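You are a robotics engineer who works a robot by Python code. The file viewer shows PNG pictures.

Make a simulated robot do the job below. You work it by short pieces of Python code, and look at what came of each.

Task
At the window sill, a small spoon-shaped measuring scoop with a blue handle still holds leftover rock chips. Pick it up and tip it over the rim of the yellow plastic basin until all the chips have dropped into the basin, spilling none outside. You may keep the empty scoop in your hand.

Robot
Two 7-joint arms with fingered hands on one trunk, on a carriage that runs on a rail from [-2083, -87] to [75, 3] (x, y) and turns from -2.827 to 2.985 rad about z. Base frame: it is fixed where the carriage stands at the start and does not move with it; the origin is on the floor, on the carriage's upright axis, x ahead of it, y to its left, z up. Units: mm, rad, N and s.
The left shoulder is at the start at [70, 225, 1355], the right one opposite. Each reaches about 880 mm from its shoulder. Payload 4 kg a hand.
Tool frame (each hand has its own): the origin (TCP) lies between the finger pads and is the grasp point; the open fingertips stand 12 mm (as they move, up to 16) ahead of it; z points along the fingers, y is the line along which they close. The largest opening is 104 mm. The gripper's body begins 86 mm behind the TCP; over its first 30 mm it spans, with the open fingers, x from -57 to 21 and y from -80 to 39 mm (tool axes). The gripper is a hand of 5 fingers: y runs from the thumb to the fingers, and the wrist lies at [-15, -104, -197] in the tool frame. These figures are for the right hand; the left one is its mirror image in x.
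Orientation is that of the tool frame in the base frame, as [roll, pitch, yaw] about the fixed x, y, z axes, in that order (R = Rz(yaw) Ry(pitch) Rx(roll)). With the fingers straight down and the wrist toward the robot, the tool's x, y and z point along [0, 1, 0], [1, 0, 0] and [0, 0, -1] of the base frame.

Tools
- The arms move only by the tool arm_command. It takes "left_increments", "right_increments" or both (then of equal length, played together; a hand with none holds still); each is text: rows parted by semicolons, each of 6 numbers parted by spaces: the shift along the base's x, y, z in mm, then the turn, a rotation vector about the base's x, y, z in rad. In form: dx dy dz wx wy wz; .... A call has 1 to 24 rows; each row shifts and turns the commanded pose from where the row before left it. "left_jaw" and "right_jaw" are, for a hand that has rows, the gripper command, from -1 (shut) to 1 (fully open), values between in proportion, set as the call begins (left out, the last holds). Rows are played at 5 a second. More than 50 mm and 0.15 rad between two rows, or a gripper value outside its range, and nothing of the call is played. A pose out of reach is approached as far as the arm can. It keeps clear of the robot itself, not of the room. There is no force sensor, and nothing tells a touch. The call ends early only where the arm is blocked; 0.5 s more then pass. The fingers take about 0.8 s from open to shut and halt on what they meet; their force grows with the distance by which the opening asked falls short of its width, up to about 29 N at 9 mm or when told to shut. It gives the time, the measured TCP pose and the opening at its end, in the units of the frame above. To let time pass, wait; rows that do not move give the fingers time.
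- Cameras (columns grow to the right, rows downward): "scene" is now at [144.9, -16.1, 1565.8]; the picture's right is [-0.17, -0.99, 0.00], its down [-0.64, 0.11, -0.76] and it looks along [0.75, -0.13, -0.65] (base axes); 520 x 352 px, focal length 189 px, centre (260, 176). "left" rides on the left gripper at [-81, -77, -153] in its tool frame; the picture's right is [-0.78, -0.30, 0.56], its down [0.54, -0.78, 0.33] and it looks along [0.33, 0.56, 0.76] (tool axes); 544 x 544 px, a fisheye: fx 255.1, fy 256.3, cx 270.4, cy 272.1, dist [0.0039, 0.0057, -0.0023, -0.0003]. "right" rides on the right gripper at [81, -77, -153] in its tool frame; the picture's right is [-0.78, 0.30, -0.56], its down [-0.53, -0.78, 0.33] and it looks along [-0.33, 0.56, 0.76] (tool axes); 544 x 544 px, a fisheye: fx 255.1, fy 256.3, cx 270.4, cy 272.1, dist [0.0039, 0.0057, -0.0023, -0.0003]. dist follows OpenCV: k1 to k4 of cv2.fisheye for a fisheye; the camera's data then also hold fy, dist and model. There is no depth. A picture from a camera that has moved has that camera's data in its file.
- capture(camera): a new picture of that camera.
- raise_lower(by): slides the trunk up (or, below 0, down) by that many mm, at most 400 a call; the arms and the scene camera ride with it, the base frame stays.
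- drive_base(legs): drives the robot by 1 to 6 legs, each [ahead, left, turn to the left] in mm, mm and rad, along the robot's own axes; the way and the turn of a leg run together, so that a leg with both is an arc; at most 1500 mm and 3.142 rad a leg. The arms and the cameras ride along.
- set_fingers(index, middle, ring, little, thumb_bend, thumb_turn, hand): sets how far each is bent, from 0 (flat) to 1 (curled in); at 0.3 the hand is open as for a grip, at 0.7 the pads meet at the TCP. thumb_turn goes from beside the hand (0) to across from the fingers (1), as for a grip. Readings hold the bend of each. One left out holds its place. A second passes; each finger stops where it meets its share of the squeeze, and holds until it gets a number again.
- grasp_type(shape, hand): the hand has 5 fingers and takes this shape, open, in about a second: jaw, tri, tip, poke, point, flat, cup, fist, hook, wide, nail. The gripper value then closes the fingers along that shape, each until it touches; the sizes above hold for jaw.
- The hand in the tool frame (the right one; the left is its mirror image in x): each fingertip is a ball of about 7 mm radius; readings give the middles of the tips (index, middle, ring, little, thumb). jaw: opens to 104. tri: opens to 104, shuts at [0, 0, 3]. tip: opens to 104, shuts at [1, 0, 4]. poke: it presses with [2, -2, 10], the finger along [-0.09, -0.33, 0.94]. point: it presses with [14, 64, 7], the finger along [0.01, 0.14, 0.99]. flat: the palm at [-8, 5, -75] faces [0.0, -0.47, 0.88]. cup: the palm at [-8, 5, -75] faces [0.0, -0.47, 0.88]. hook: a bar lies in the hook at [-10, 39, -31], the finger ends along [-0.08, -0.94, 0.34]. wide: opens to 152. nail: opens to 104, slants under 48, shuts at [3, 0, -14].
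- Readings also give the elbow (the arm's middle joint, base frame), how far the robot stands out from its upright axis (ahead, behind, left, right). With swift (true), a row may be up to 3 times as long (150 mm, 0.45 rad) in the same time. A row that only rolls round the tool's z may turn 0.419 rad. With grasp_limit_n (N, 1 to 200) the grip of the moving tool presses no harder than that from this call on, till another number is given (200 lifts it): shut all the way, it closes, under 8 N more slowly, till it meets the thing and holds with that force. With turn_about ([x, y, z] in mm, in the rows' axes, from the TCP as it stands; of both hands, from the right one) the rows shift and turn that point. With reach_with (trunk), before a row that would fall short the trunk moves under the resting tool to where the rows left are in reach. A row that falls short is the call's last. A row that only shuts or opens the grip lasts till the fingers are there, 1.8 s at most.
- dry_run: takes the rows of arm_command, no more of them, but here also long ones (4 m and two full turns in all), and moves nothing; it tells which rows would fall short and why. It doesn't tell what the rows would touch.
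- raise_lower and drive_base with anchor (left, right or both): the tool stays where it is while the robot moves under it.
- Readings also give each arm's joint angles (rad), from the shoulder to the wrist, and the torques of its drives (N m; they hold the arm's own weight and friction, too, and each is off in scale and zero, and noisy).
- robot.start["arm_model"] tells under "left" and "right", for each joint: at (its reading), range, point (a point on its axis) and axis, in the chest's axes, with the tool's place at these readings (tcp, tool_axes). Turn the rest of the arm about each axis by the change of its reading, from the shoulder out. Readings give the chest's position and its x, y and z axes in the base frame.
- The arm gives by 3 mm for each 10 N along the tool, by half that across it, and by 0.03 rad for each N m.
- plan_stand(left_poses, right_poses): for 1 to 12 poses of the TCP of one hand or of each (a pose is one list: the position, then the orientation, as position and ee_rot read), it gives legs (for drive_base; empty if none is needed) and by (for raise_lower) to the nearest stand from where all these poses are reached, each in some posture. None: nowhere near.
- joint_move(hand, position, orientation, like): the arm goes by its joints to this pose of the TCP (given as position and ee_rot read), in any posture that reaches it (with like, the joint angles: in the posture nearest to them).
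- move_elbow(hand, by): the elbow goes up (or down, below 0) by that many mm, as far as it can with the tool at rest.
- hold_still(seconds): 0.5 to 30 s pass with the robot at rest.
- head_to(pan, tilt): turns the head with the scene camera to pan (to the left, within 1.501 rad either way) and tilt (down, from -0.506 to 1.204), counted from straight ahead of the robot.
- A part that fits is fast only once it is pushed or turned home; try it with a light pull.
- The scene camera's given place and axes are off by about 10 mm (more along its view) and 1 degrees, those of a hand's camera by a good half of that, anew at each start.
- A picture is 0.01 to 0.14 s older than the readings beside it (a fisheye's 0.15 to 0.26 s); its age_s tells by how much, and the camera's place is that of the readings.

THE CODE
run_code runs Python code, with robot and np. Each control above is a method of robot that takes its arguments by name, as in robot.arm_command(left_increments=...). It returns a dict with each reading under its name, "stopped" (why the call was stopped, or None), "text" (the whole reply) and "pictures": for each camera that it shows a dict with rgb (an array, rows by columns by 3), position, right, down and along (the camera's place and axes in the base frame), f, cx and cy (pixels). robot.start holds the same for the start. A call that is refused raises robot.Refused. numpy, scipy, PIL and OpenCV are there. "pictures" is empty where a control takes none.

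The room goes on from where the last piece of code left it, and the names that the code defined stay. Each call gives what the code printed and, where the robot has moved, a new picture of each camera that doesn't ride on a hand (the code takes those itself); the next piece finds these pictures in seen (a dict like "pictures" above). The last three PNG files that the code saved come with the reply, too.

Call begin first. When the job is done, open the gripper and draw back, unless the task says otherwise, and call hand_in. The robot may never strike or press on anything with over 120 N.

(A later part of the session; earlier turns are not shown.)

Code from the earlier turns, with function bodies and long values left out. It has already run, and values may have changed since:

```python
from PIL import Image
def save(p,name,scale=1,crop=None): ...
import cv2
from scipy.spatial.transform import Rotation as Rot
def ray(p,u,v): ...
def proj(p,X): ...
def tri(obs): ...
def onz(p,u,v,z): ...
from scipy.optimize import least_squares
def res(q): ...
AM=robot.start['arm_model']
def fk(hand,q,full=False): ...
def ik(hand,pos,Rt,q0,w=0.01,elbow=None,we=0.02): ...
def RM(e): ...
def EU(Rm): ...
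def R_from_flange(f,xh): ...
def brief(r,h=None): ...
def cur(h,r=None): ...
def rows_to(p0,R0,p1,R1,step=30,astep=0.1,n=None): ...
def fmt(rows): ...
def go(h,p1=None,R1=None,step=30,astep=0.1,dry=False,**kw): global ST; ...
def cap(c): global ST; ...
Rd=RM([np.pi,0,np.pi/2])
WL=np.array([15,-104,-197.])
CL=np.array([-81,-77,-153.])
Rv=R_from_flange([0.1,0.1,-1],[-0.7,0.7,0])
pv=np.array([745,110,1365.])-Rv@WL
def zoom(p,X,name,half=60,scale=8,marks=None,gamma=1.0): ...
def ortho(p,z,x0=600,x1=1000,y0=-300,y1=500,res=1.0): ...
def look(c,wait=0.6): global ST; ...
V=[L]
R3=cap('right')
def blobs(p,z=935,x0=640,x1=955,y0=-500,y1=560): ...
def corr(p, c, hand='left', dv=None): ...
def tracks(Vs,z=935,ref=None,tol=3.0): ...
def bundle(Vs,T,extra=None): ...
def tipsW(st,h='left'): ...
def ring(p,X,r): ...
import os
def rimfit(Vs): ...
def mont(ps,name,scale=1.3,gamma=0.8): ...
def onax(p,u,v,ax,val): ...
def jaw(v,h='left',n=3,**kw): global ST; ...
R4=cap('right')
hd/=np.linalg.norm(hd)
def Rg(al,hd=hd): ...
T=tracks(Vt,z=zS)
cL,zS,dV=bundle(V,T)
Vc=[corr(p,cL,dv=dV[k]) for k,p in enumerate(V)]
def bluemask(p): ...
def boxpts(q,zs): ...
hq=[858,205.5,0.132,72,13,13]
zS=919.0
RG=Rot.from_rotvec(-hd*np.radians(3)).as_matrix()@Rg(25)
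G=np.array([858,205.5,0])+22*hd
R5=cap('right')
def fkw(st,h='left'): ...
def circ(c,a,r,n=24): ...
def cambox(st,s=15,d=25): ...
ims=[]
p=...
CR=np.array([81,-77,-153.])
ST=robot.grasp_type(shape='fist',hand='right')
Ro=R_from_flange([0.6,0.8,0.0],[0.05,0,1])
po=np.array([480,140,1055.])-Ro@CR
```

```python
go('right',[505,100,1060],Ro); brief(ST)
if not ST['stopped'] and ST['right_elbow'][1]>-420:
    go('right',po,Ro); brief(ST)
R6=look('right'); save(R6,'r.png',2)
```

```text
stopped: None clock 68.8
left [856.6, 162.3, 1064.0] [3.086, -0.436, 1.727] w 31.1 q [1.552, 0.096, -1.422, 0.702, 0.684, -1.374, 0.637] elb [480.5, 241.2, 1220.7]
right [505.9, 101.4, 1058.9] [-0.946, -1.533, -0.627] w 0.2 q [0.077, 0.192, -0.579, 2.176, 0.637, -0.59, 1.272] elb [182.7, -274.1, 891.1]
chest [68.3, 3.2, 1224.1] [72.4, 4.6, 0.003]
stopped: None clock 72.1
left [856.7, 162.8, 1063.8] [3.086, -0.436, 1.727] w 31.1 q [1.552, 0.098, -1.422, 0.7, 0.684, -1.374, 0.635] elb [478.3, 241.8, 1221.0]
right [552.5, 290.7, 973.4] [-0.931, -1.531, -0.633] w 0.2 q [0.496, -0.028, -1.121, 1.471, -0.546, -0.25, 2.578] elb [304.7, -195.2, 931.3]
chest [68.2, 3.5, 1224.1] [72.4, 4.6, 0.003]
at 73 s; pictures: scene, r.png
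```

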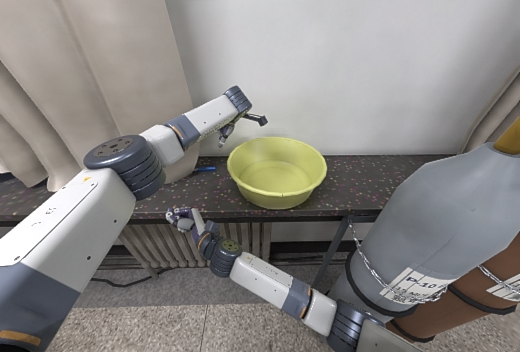

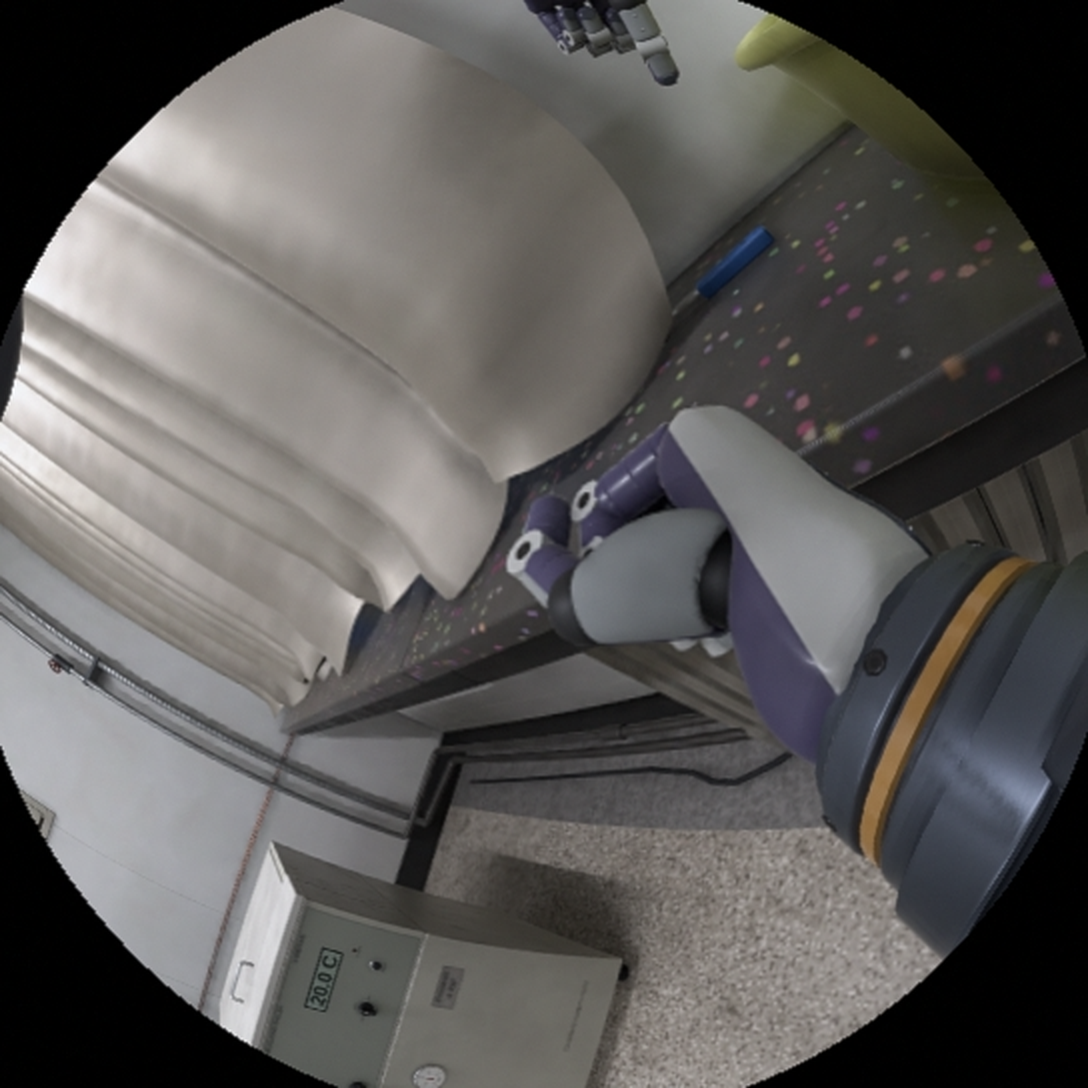

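```python
def pin(p,X,name=None,fov=35,size=900,marks=None,gamma=0.7,up=(0,0,1.)):
    o=np.array(p['position']); a=np.array(X,float)-o; a/=np.linalg.norm(a)
    r=np.cross(a,up); r/=np.linalg.norm(r); d=np.cross(a,r); f=size/2/np.tan(np.radians(fov/2))
    uu,vv=np.meshgrid(np.arange(size)-size/2,np.arange(size)-size/2)
    D=a+uu.reshape(-1,1)/f*r+vv.reshape(-1,1)/f*d
    uv=proj(p,o+D*100).astype(np.float32)
    src=((np.asarray(p['rgb'])/255.)**gamma*255).astype(np.uint8)
    im=cv2.remap(src,uv[:,0].reshape(size,size),uv[:,1].reshape(size,size),cv2.INTER_CUBIC)
    q={'position':o,'right':r,'down':d,'along':a,'f':f,'cx':size/2,'cy':size/2,'rgb':im}
    if marks is not None:
        for u,v in proj(q,marks): cv2.circle(im,(int(round(u)),int(round(v))),2,(255,0,0),-1)
    if name: Image.fromarray(im).save(name)
    return q
Ro=R_from_flange([0.66,0.72,0.25],[0,0,1])
po=np.array([480,150,1045.])-Ro@CR
print(po, po+Ro@[-58,41,-12])
go('right',po,Ro); brief(ST,'right')
go('left',G-60*RG[:,2],RG,step=15)
p=look('left'); R6=cap('right'); brief(ST); print(ST['left_fingertips'])
save(p,'l.png',1.6)
q=pin(R6,[830,180,1030],'r.png',fov=50,marks=np.vstack([boxpts(hq,zS),tipsW(ST)]))
```

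```text
[ 581.679  305.615 1008.336] [630.703 299.9   955.867]
stopped: None clock 73.7
right [562.8, 295.5, 985.6] [0.283, -1.477, -1.885] w 0.2 q [0.394, -0.126, -0.979, 1.407, -0.761, -0.129, 2.608] elb [279.4, -163.5, 920.2]
chest [68.2, 3.4, 1223.8] [72.4, 4.6, 0.003]
stopped: None clock 76.5
left [853.6, 203.3, 988.8] [3.086, -0.436, 1.727] w 31.0 q [1.454, 0.201, -1.511, 0.784, 0.681, -1.267, 0.723] elb [472.5, 277.1, 1187.4]
right [562.6, 295.5, 985.7] [0.283, -1.477, -1.885] w 0.2 q [0.401, -0.122, -0.988, 1.405, -0.803, -0.134, 2.66] elb [278.2, -164.1, 919.7]
chest [68.2, 3.2, 1224.2] [72.4, 4.5, 0.003]
[[0.0, 23.0, 3.4], [8.7, -4.1, -47.0], [25.1, -6.9, -56.1], [36.2, -7.7, -62.5], [0.0, -24.2, 3.5]]
at 77 s; pictures: scene, l.png, r.png
```

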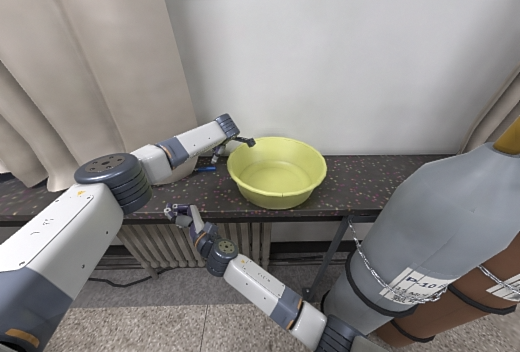

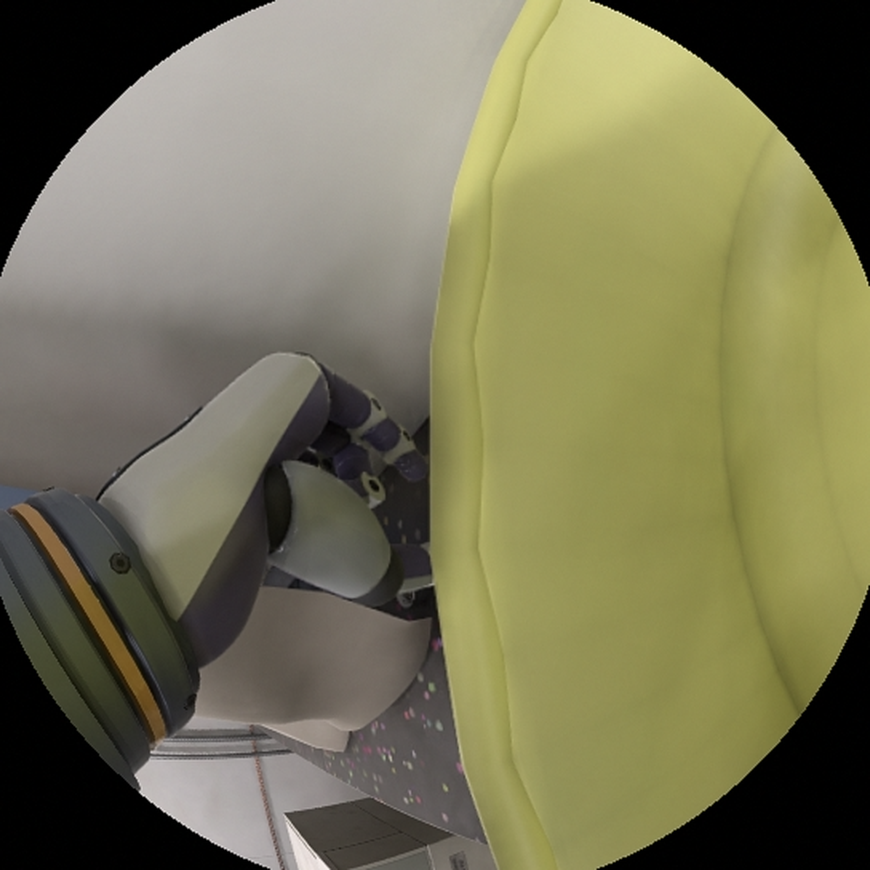

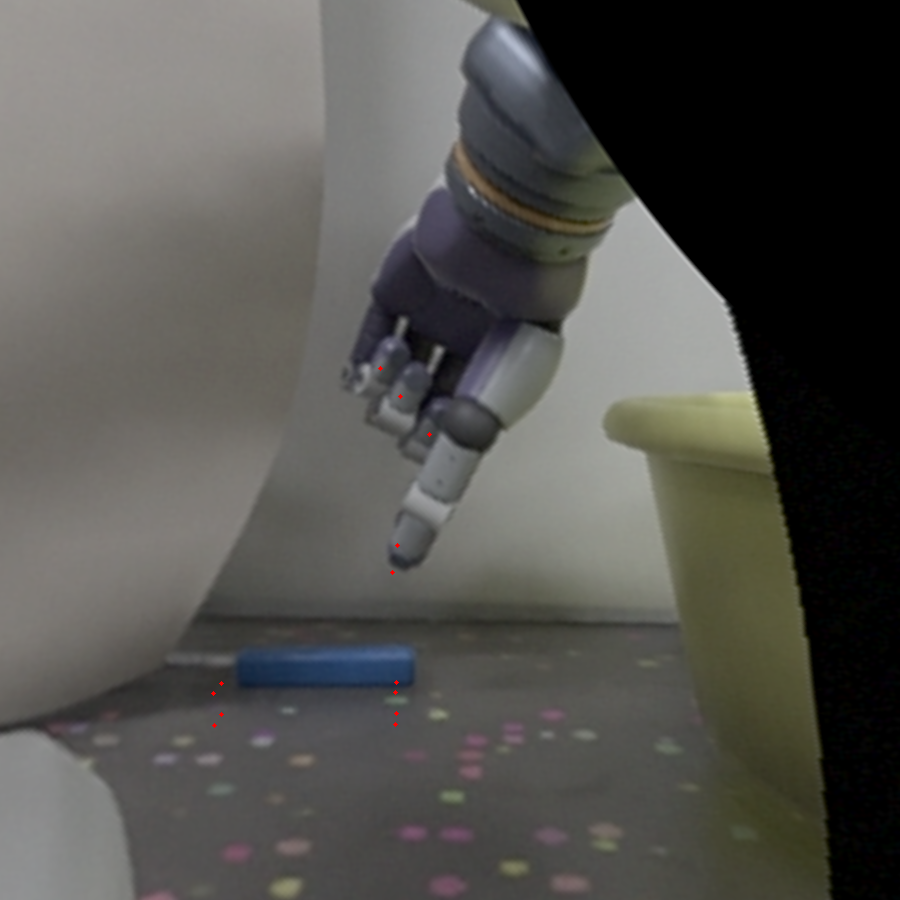

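```python
# speckle map from the left views
SP=np.array([np.mean([onz(Vc[k],*uv,918.55) for k,uv in t['obs'].items()],0) for t in T])
def adj(p,dv):
    q=dict(p); dR=Rot.from_rotvec(dv[3:]).as_matrix(); q['position']=np.array(p['position'])+dv[:3]
    for k in('right','down','along'): q[k]=dR@np.array(p[k])
    return q
# first guess: put the handle right
hb=boxpts(hq,918.55)
obs=np.array([proj(R6,ray(q,u,v)[0]+100*ray(q,u,v)[1])[0] for u,v in [(413,686),(238,686)]])
o=least_squares(lambda d:np.r_[(proj(adj(R6,d),hb[[0,4]])-obs).ravel(),d[:3]/5,d[3:]/0.01],np.zeros(6)); print(o.x)
Ra=adj(R6,o.x)
pin(Ra,[780,200,960],'r.png',fov=60,size=1100,marks=np.vstack([hb,tipsW(ST),SP]))
```

```text
[-4.856  3.759 -8.024 -0.001  0.014  0.008]
at 77 s; pictures: r.png
```

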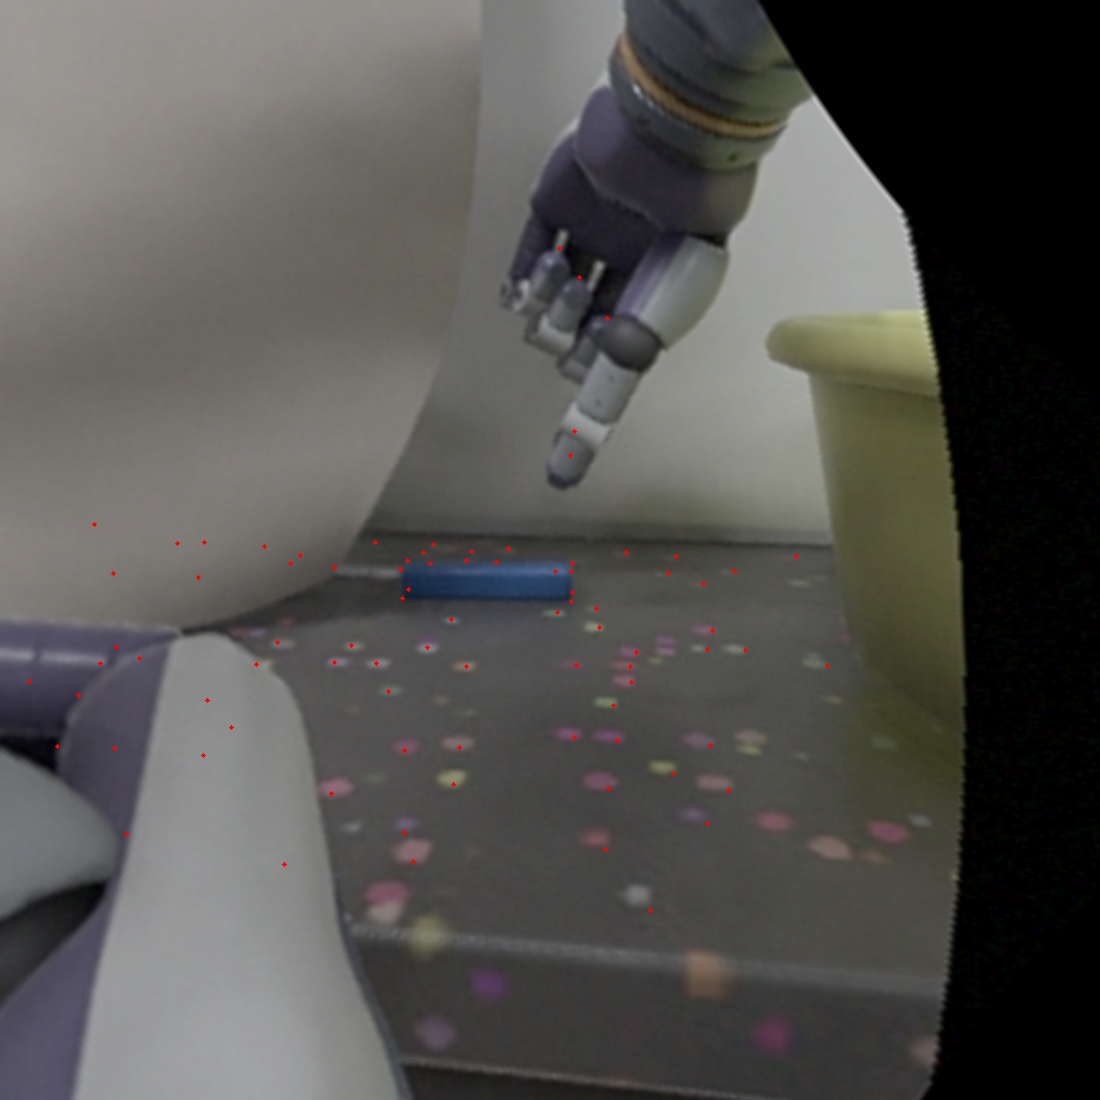

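```python
qa=pin(Ra,[780,200,960],fov=60,size=1100)
pr=proj(qa,SP)
pairs=[((650,910),(637,894)),((605,849),(595,838)),((707,823),(692,814)),((729,790),(714,782)),((673,773),(662,767)),((608,788),(600,781)),((413,861),(413,850)),((404,832),(405,823)),((331,793),(336,788)),((453,784),(452,778)),((404,750),(406,746)),((459,747),(457,743)),((574,737),(568,734)),((617,740),(608,736)),((710,745),(698,740)),((613,705),(606,702)),((827,665),(815,662)),((745,650),(734,649)),((712,630),(703,630)),((599,627),(593,627)),((557,612),(553,613)),((451,619),(451,620)),((427,647),(428,647)),((466,666),(465,666)),((351,645),(354,646)),((334,662),(338,662)),((388,691),(390,690)),((596,608),(591,610))]
X3=np.array([SP[np.linalg.norm(pr-a,axis=1).argmin()] for a,b in pairs])
uv=np.array([proj(Ra,ray(qa,*b)[0]+100*ray(qa,*b)[1])[0] for a,b in pairs])
o=least_squares(lambda c:np.r_[(proj(corr(R6,c,'right'),X3)-uv).ravel()/0.4,c[:3]/10,c[3:]/0.02],np.zeros(6),loss='soft_l1'); cR=o.x; print(cR,np.std(o.fun[:-6])*0.4)
Rb=corr(R6,cR,'right'); print(Rb['position']-R6['position'])
tw=tipsW(ST)
_=pin(Rb,[850,210,980],'r.png',fov=28,size=1000,marks=np.vstack([hb,SP]+[ring(Rb,x,7) for x in tw]))
```

```text
[ -2.917 -15.901  -1.742   0.008   0.003   0.016] 0.1288917254938073
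[-15.855  -0.96   -3.477]
at 77 s; pictures: r.png
```

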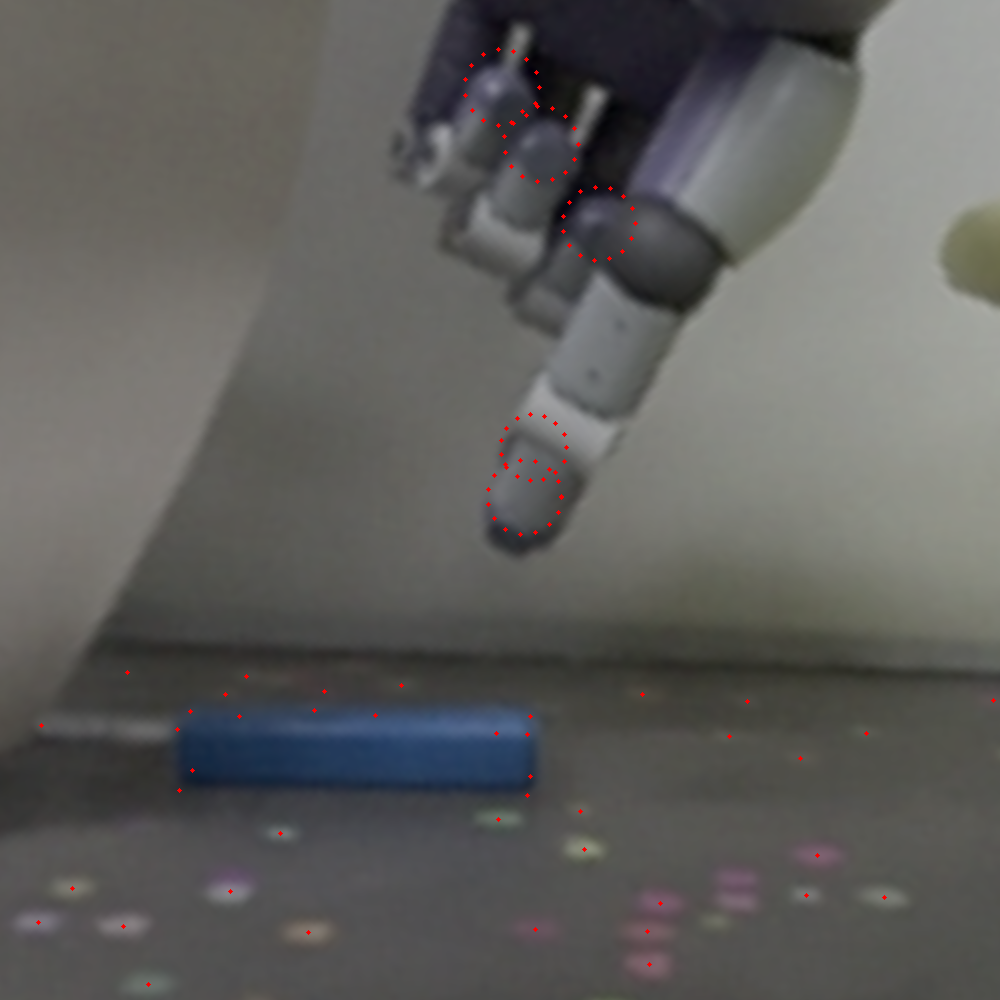

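```python
def gofine(h,p1,R1,n=2,**kw):
    go(h,p1,R1,**kw)
    global ST
    for i in range(n):
        ST=robot.hold_still(seconds=0.5)
        e=np.linalg.norm(cur(h)[0]-p1)
        if e<1.2: break
        go(h,p1,R1,**kw)
def side(name='r.png',X=(850,215,960),fov=26,extra=None,size=1000):
    p=look('right'); pc=corr(p,cR,'right'); tw=tipsW(ST)
    foot=[np.r_[tw[i][:2],918.55] for i in (0,4)]
    mk=[hb,foot]+[ring(pc,tw[i],7) for i in (0,4)]
    if extra is not None: mk.append(extra)
    pin(pc,X,name,fov=fov,size=size,marks=np.vstack(mk)); return pc
go('left',G-14*RG[:,2],RG,step=8)
pc=side(); brief(ST,'left'); print(tipsW(ST)); print(ST['left_joint torques'])
_=pin(pc,[830,180,1030],'r2.png',fov=50)
save(cap('left'),'l.png',1.5)
```

```text
stopped: None clock 78.9
left [856.8, 220.7, 942.2] [3.076, -0.435, 1.728] w 31.0 q [1.384, 0.213, -1.517, 0.745, 0.637, -1.18, 0.745] elb [467.7, 280.2, 1162.8]
chest [68.2, 3.3, 1224.2] [72.4, 4.6, 0.003]
[[ 879.563  225.113  940.49 ]
 [ 851.558  207.962  988.154]
 [ 846.468  218.417 1003.133]
 [ 844.107  225.532 1013.555]
 [ 832.841  219.069  937.594]]
[22.25, 0.56, 6.61, 0.34, -0.62, 0.37, -0.12]
at 79 s; pictures: scene, r.png, r2.png, l.png
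```

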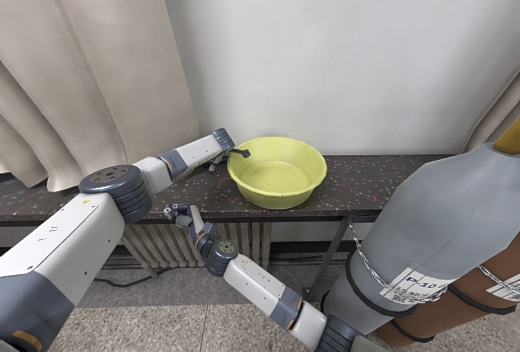

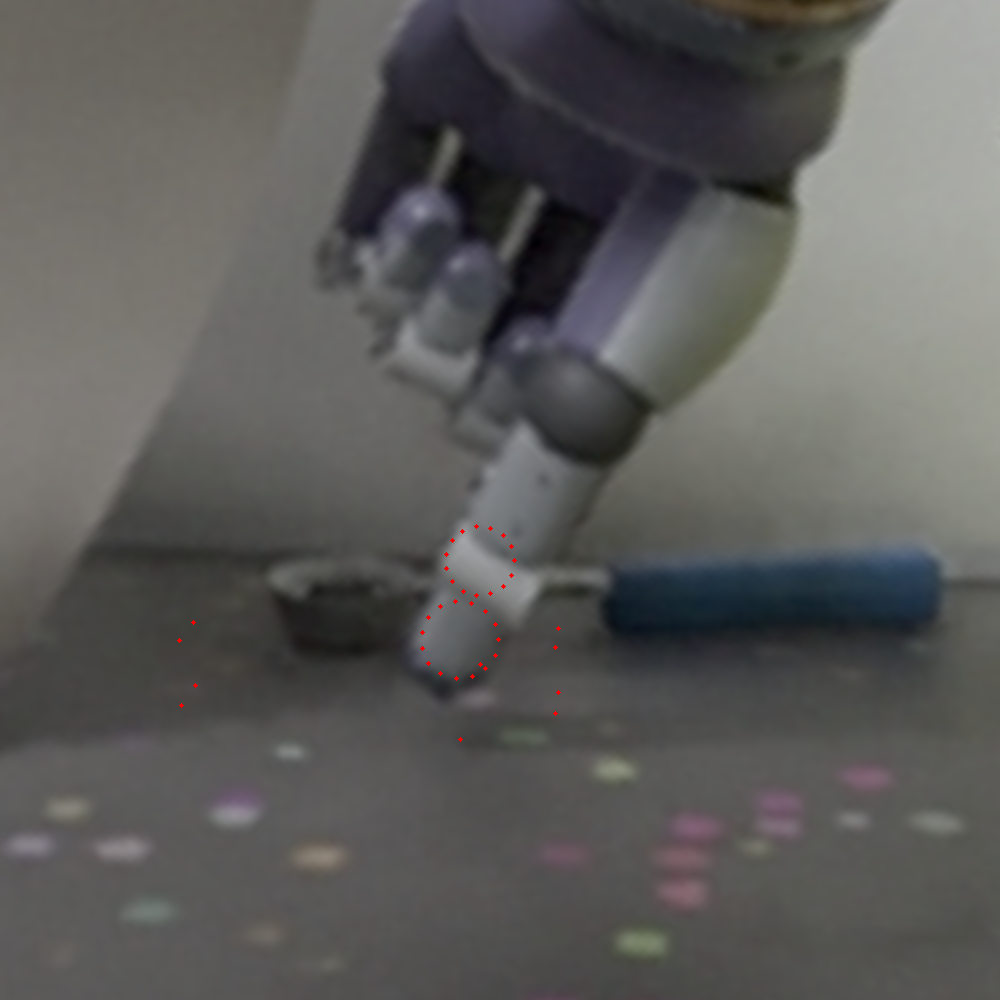

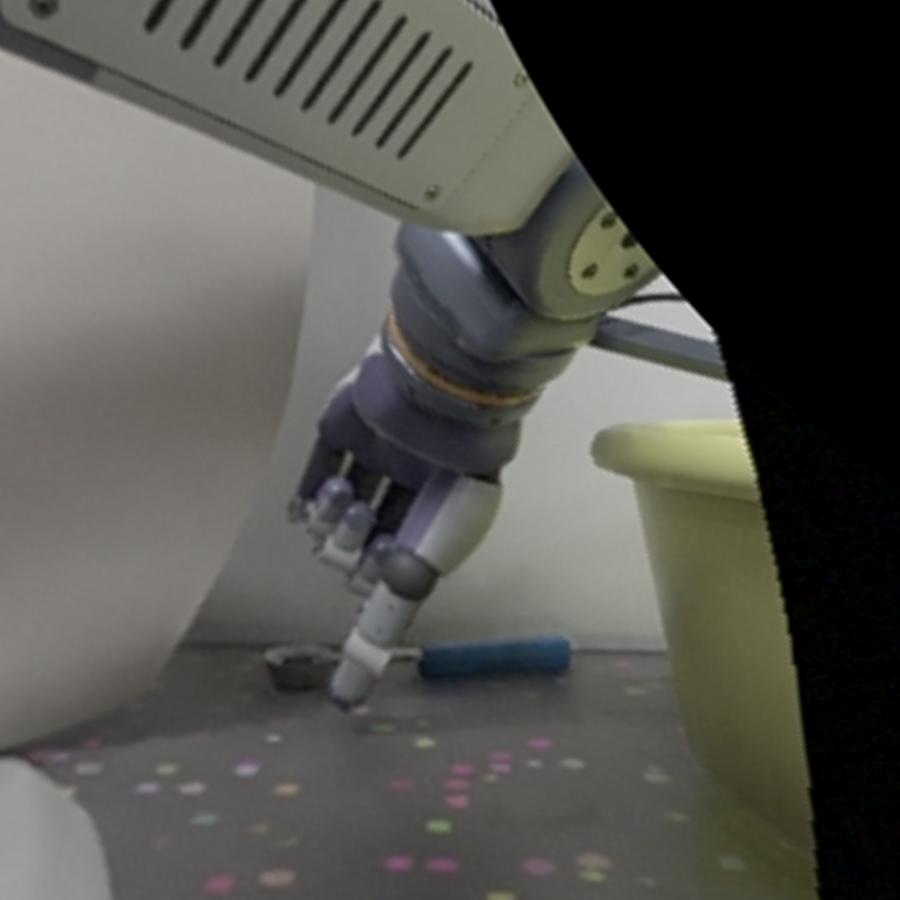

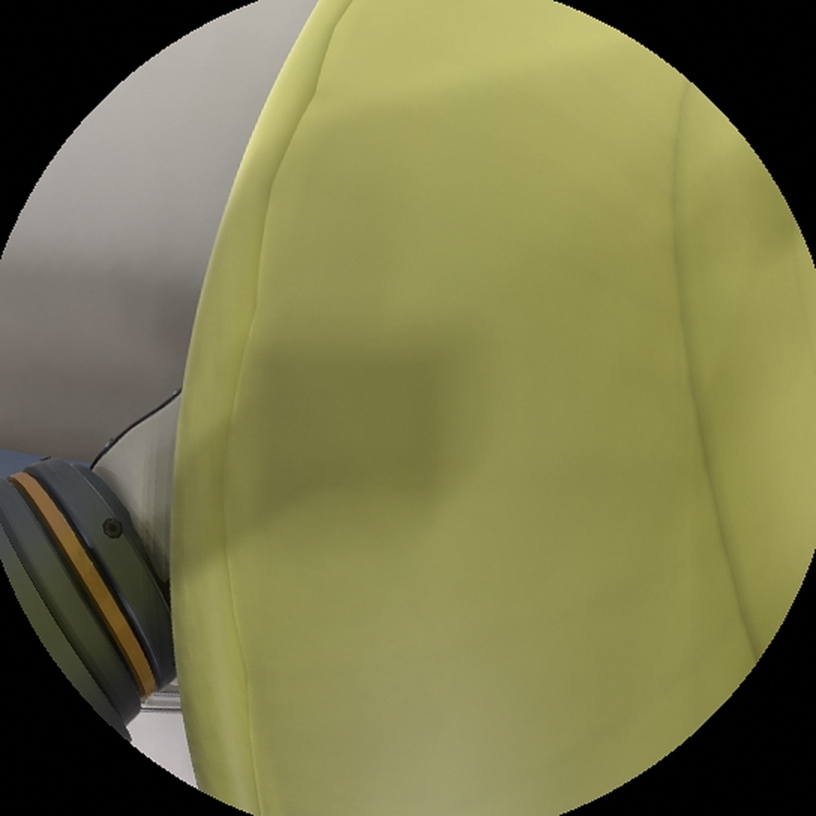

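```python
pc0=pc
pc=side(X=(880,190,935),fov=26); print(ST['clock'],tipsW(ST),ST['left_bend'])
_=pin(pc0,(880,190,935),'r0.png',fov=26,size=1000)
save(cap('scene'),'s.png',6,(170,120,340,220))
```

```text
79.5 [[ 879.554  225.158  940.59 ]
 [ 851.583  207.951  988.254]
 [ 846.472  218.396 1003.233]
 [ 844.097  225.507 1013.655]
 [ 832.845  219.021  937.694]] [0.57, 0.93, 0.95, 0.96, 0.58, 1.0]
at 79 s; pictures: scene, r.png, r0.png, s.png
```

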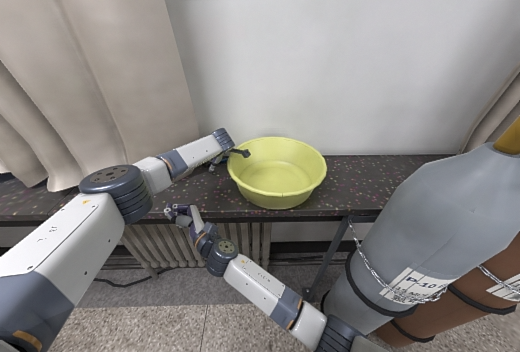

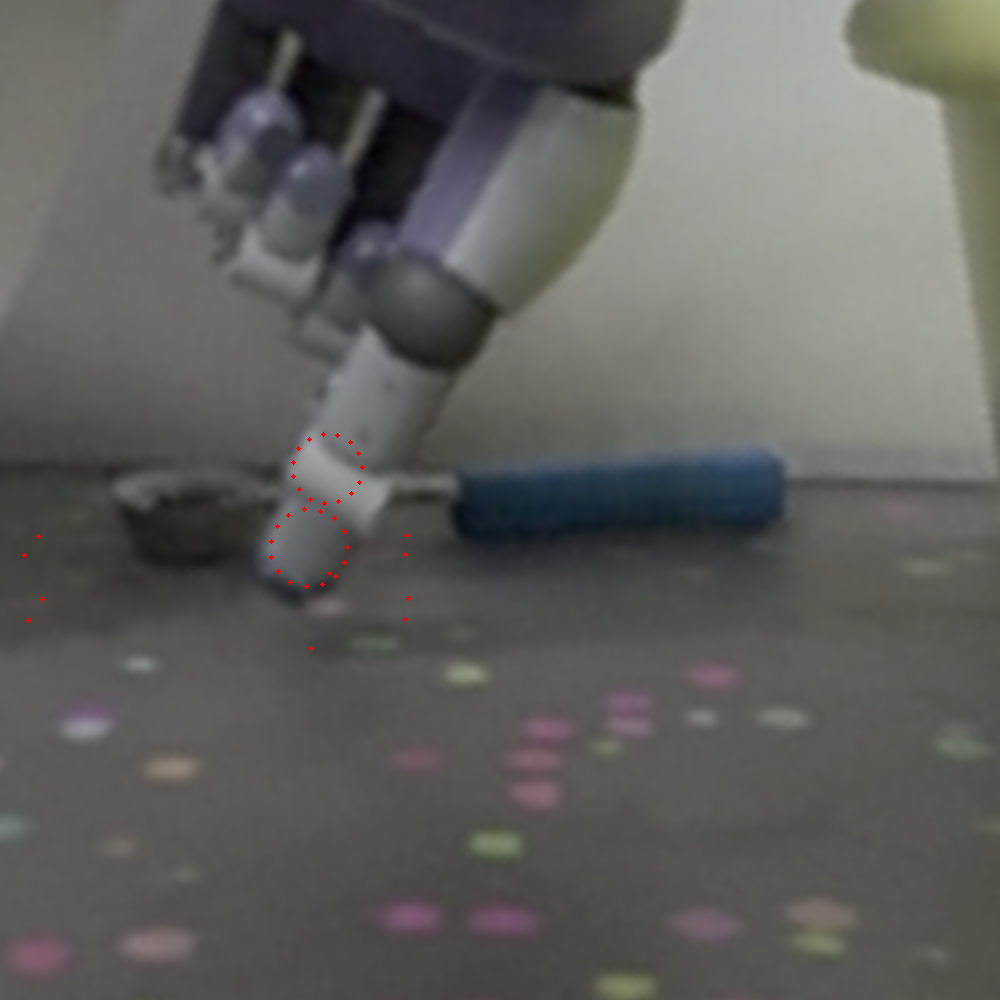

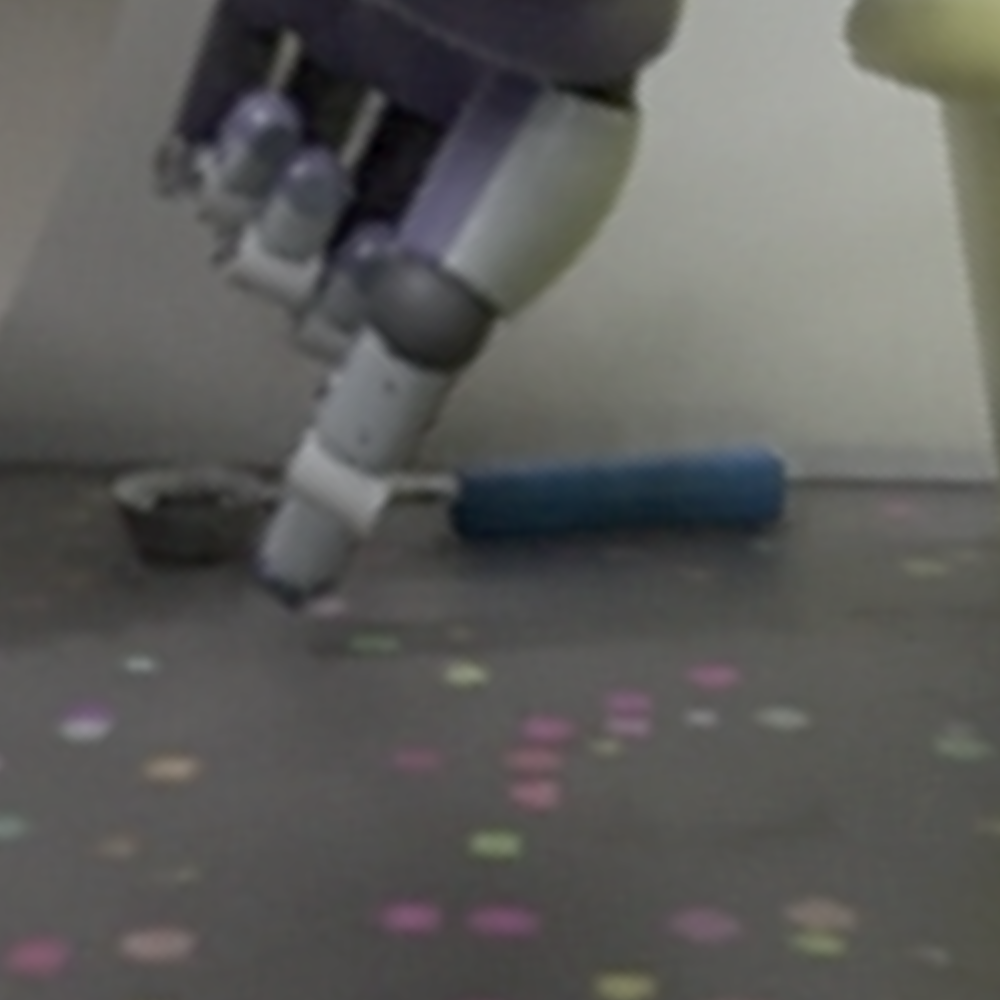

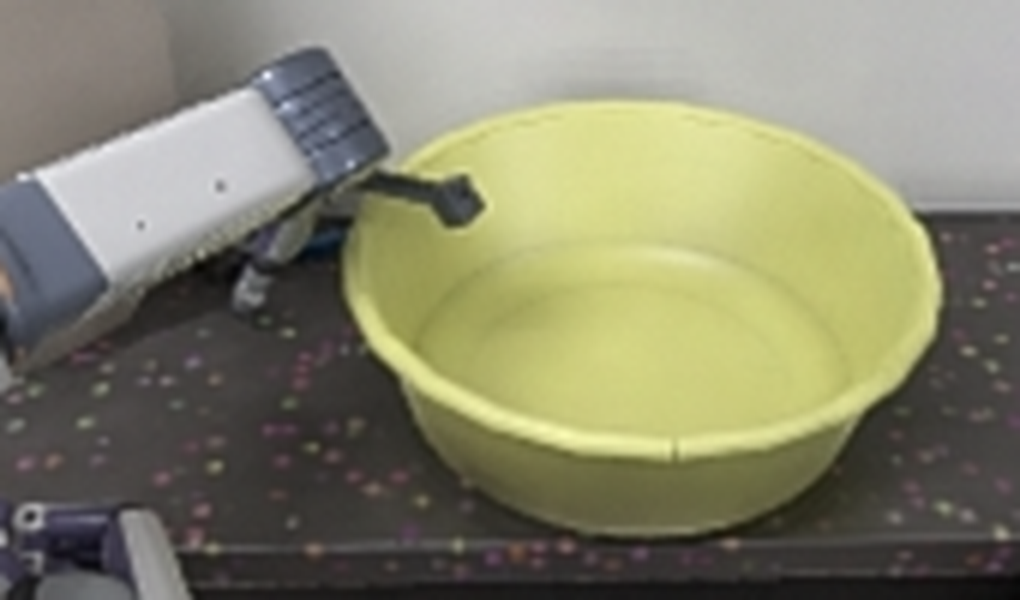

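```python
qq=pin(pc,(880,190,935),fov=26,size=1000)
print([onz(qq,u,v,918.55) for u,v in [(458,541),(782,527),(190,565)]])
go('left',G-150*RG[:,2],RG,step=10)
pc=side(X=(880,190,935),fov=30); brief(ST,'left')
pl=cap('left'); save(pl,'l.png',2)
```

```text
[array([905.798, 202.347, 918.55 ]), array([925.626, 133.247, 918.55 ]), array([881.227, 254.835, 918.55 ])]
stopped: None clock 83.2
left [856.2, 165.3, 1067.6] [3.087, -0.436, 1.728] w 31.0 q [1.553, 0.101, -1.421, 0.709, 0.686, -1.379, 0.635] elb [477.9, 243.4, 1219.1]
chest [68.1, 3.2, 1224.2] [72.4, 4.5, 0.003]
at 83 s; pictures: scene, r.png, l.png
```

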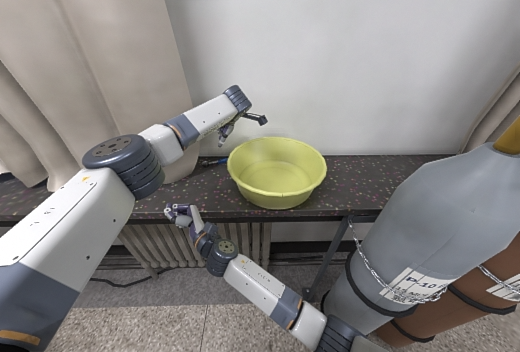

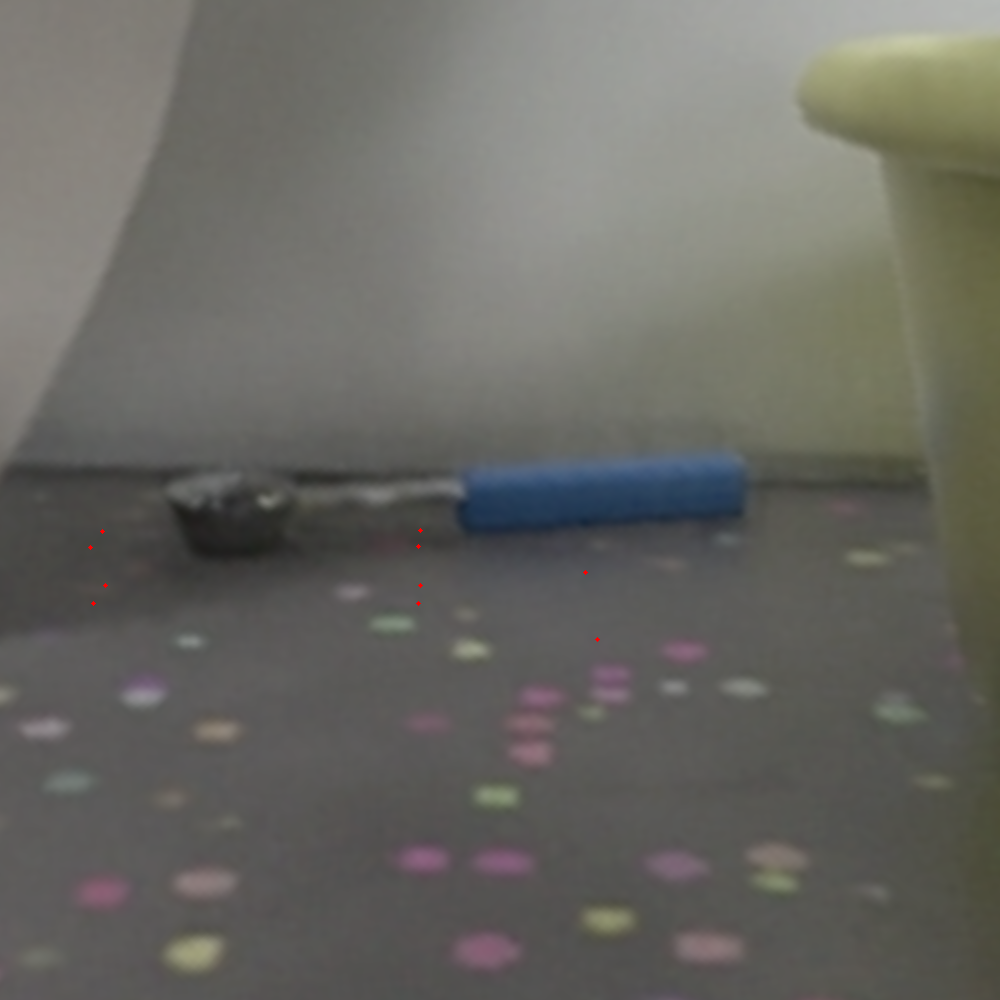

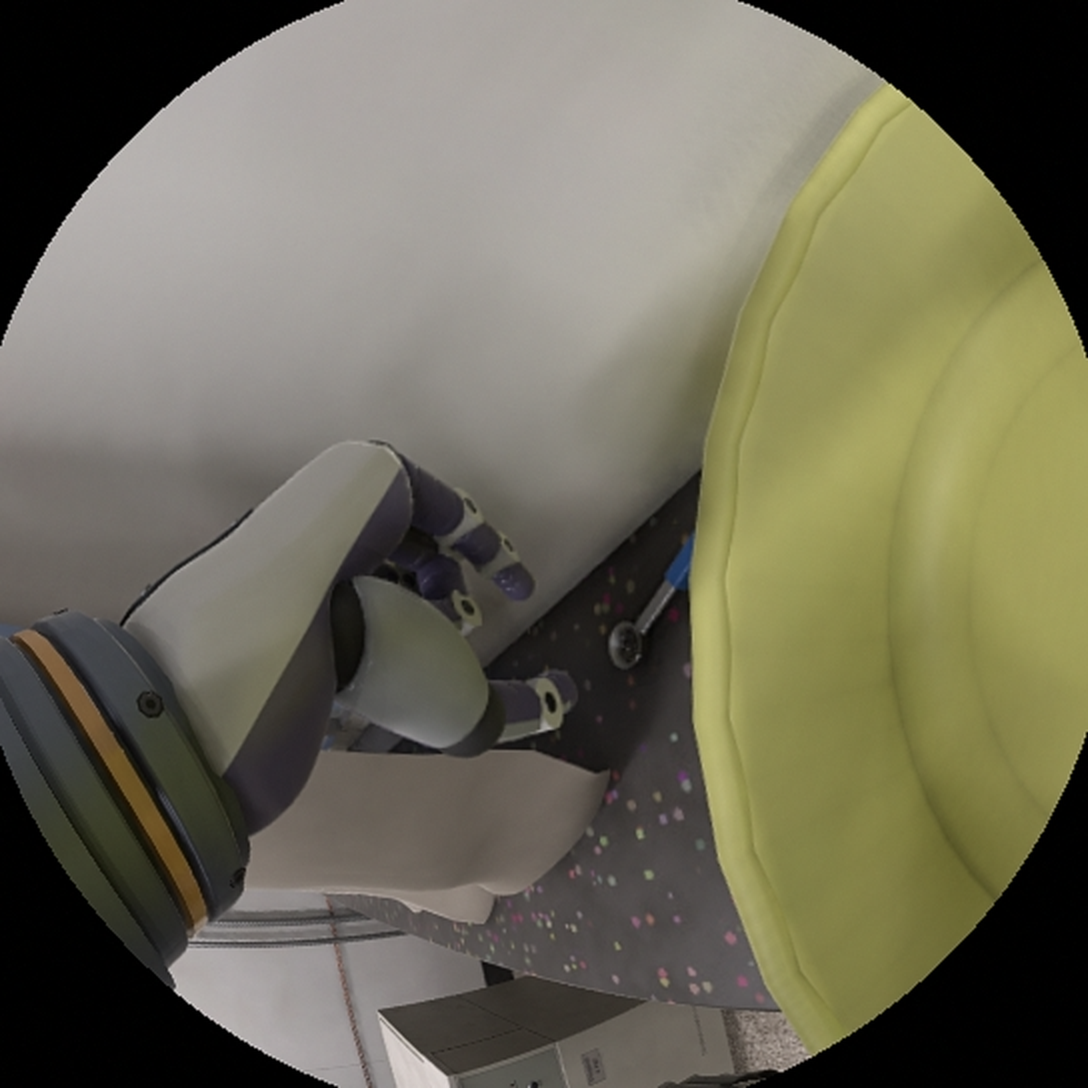

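```python
go('left',[800,130,1120],Rg(10))
go('left',pv,Rv); A1=look('left')
go('left',[770,170,1090],Rd); A2=look('left')
brief(ST,'left')
Vn=[corr(A1,cL),corr(A2,cL)]
def oimg(p,z=918.55,res=0.4,g=0.6,box=(780,980,60,400)):
    return ((ortho(p,z,*box,res)/255.)**g*255).astype(np.uint8)
Image.fromarray(np.vstack([oimg(Vc[2]),oimg(Vn[0]),oimg(Vn[1])])).save('o.png')
mont([A1,A2],'m.png')
```

```text
stopped: None clock 90.1
left [769.3, 168.8, 1089.3] [-3.135, 0.0, 1.574] w 31.0 q [1.438, 0.545, -1.168, 1.389, 0.946, -1.414, 0.759] elb [437.4, 386.2, 1193.9]
chest [69.6, 3.0, 1226.2] [72.4, 4.5, 0.003]
at 90 s; pictures: scene, o.png, m.png
```

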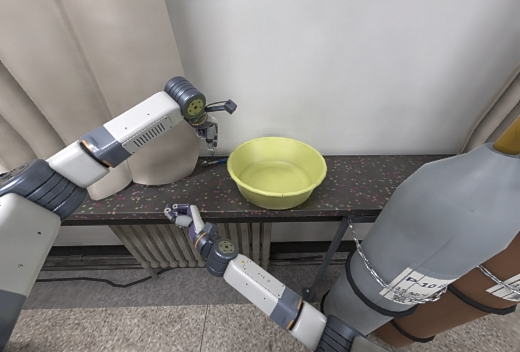

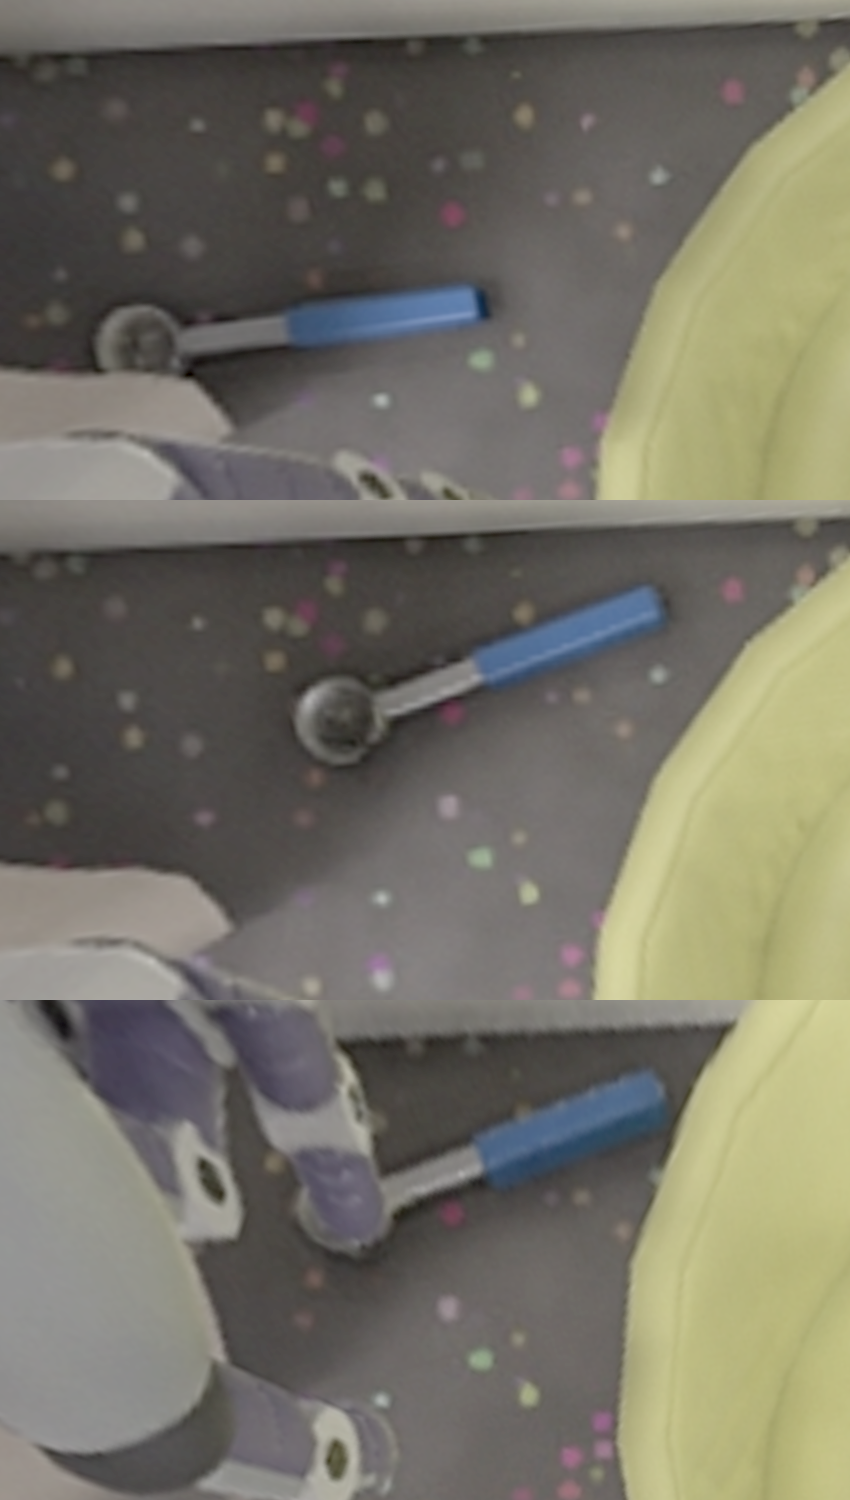

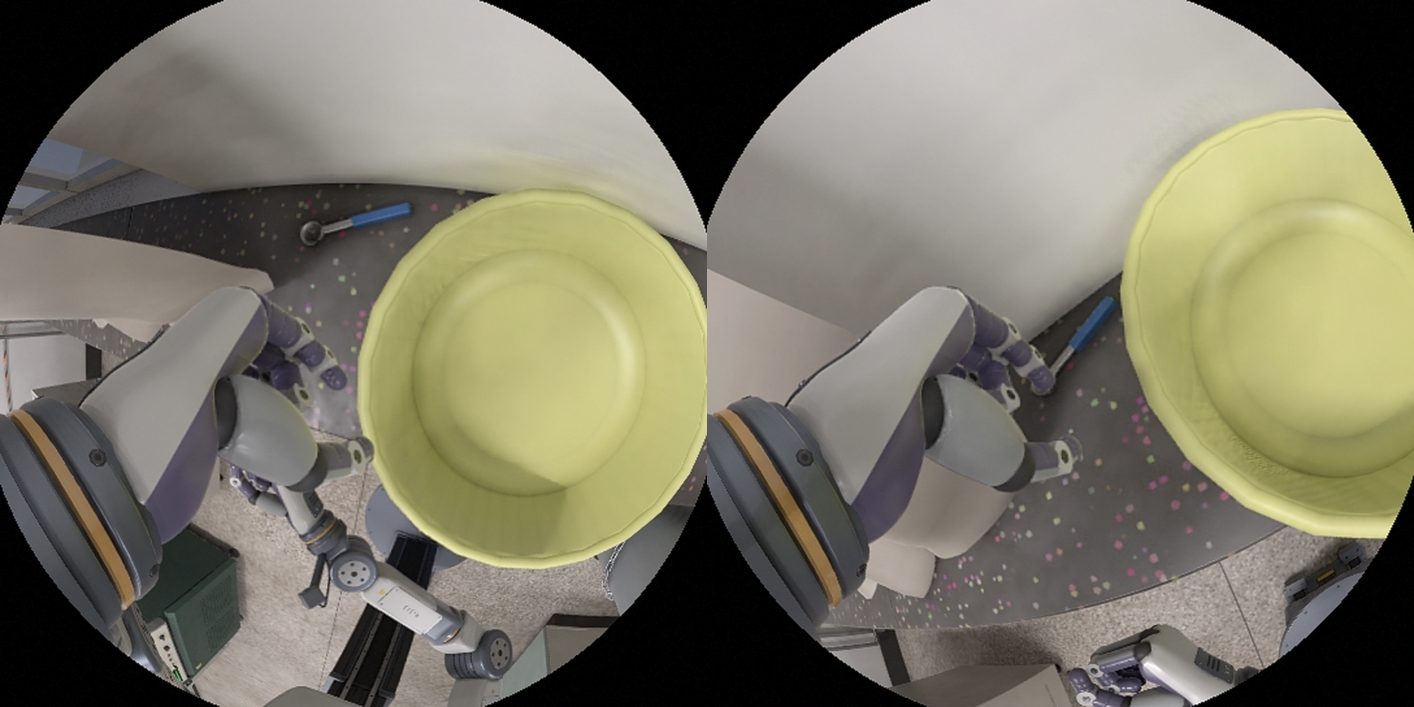

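```python
from scipy.spatial import ConvexHull
from skimage import measure if False else None
```

```text
Traceback (most recent call last):
  File "code37", line 3
    from skimage import measure if False else None
                                ^^
SyntaxError: invalid syntax
at 90 s; pictures: none, as the robot has not moved
```

```python
from scipy.spatial import ConvexHull
def bluecontour(p,X,half=45):
    u,v=proj(p,X)[0]; u0,v0=max(0,int(u-half)),max(0,int(v-half))
    a=np.asarray(p['rgb']).astype(np.float32)[v0:v0+2*half,u0:u0+2*half]
    b=(a[...,2]-a[...,0])/(a.sum(2)+30); b=cv2.resize(b,None,fx=6,fy=6,interpolation=cv2.INTER_CUBIC)
    th=0.45*np.median(b[b>0.12])
    n,lab,st,_=cv2.connectedComponentsWithStats((b>th).astype(np.uint8)); k=1+st[1:,4].argmax()
    c=max(cv2.findContours((lab==k).astype(np.uint8),cv2.RETR_EXTERNAL,cv2.CHAIN_APPROX_NONE)[0],key=len)[::4,0]
    return (c+.5)/6-.5+[u0,v0]
def rbox(q,zs=918.55,c=1.2):
    x,y,yaw,Lh,W,H=q; h=np.array([-np.sin(yaw),np.cos(yaw),0]); n=np.array([h[1],-h[0],0])
    sec=[(-W/2+c,0),(W/2-c,0),(W/2,c),(W/2,H-c),(W/2-c,H),(-W/2+c,H),(-W/2,H-c),(-W/2,c)]
    return np.array([np.array([x,y,zs+b])+h*s*Lh+n*a for s in(0,1) for a,b in sec])
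def fitbox(Vs,q0):
    q0=np.array(q0,float); cs=[bluecontour(p,rbox(q0).mean(0)) for p in Vs]
    def f(q):
        r=[]
        for p,c in zip(Vs,cs):
            eq=ConvexHull(proj(p,rbox(q))).equations
            r.append((c@eq[:,:2].T+eq[:,2]).max(1))
        return np.concatenate(r)
    o=least_squares(f,q0,loss='soft_l1',f_scale=0.5,x_scale=[1,1,.01,1,1,1]); print(o.x,np.std(o.fun)); return o.x
_=fitbox([Vc[k] for k in (2,4,5,6,7)]+[Rb],hq)
hq=fitbox(Vn+[pc],[933,137,0.35,72,13,13])
hb=boxpts(hq,918.55)
qo=Vn[0]
print('wall',[onz(qo,*proj(qo,[[980-0.4*r_,400-0.4*c_,918.55]])[0],918.55) for c_,r_ in [(0,55),(400,39),(800,20)]])
```

```text
[858.808 204.951   0.144  72.242  14.383  14.408] 0.3449803980792502
[936.292 135.602   0.369  72.527  14.164  13.8  ] 0.3143169790861933
wall [array([957.98 , 399.975, 918.55 ]), array([964.393, 239.98 , 918.55 ]), array([972.005,  79.986, 918.55 ])]
at 90 s; pictures: none, as the robot has not moved
```

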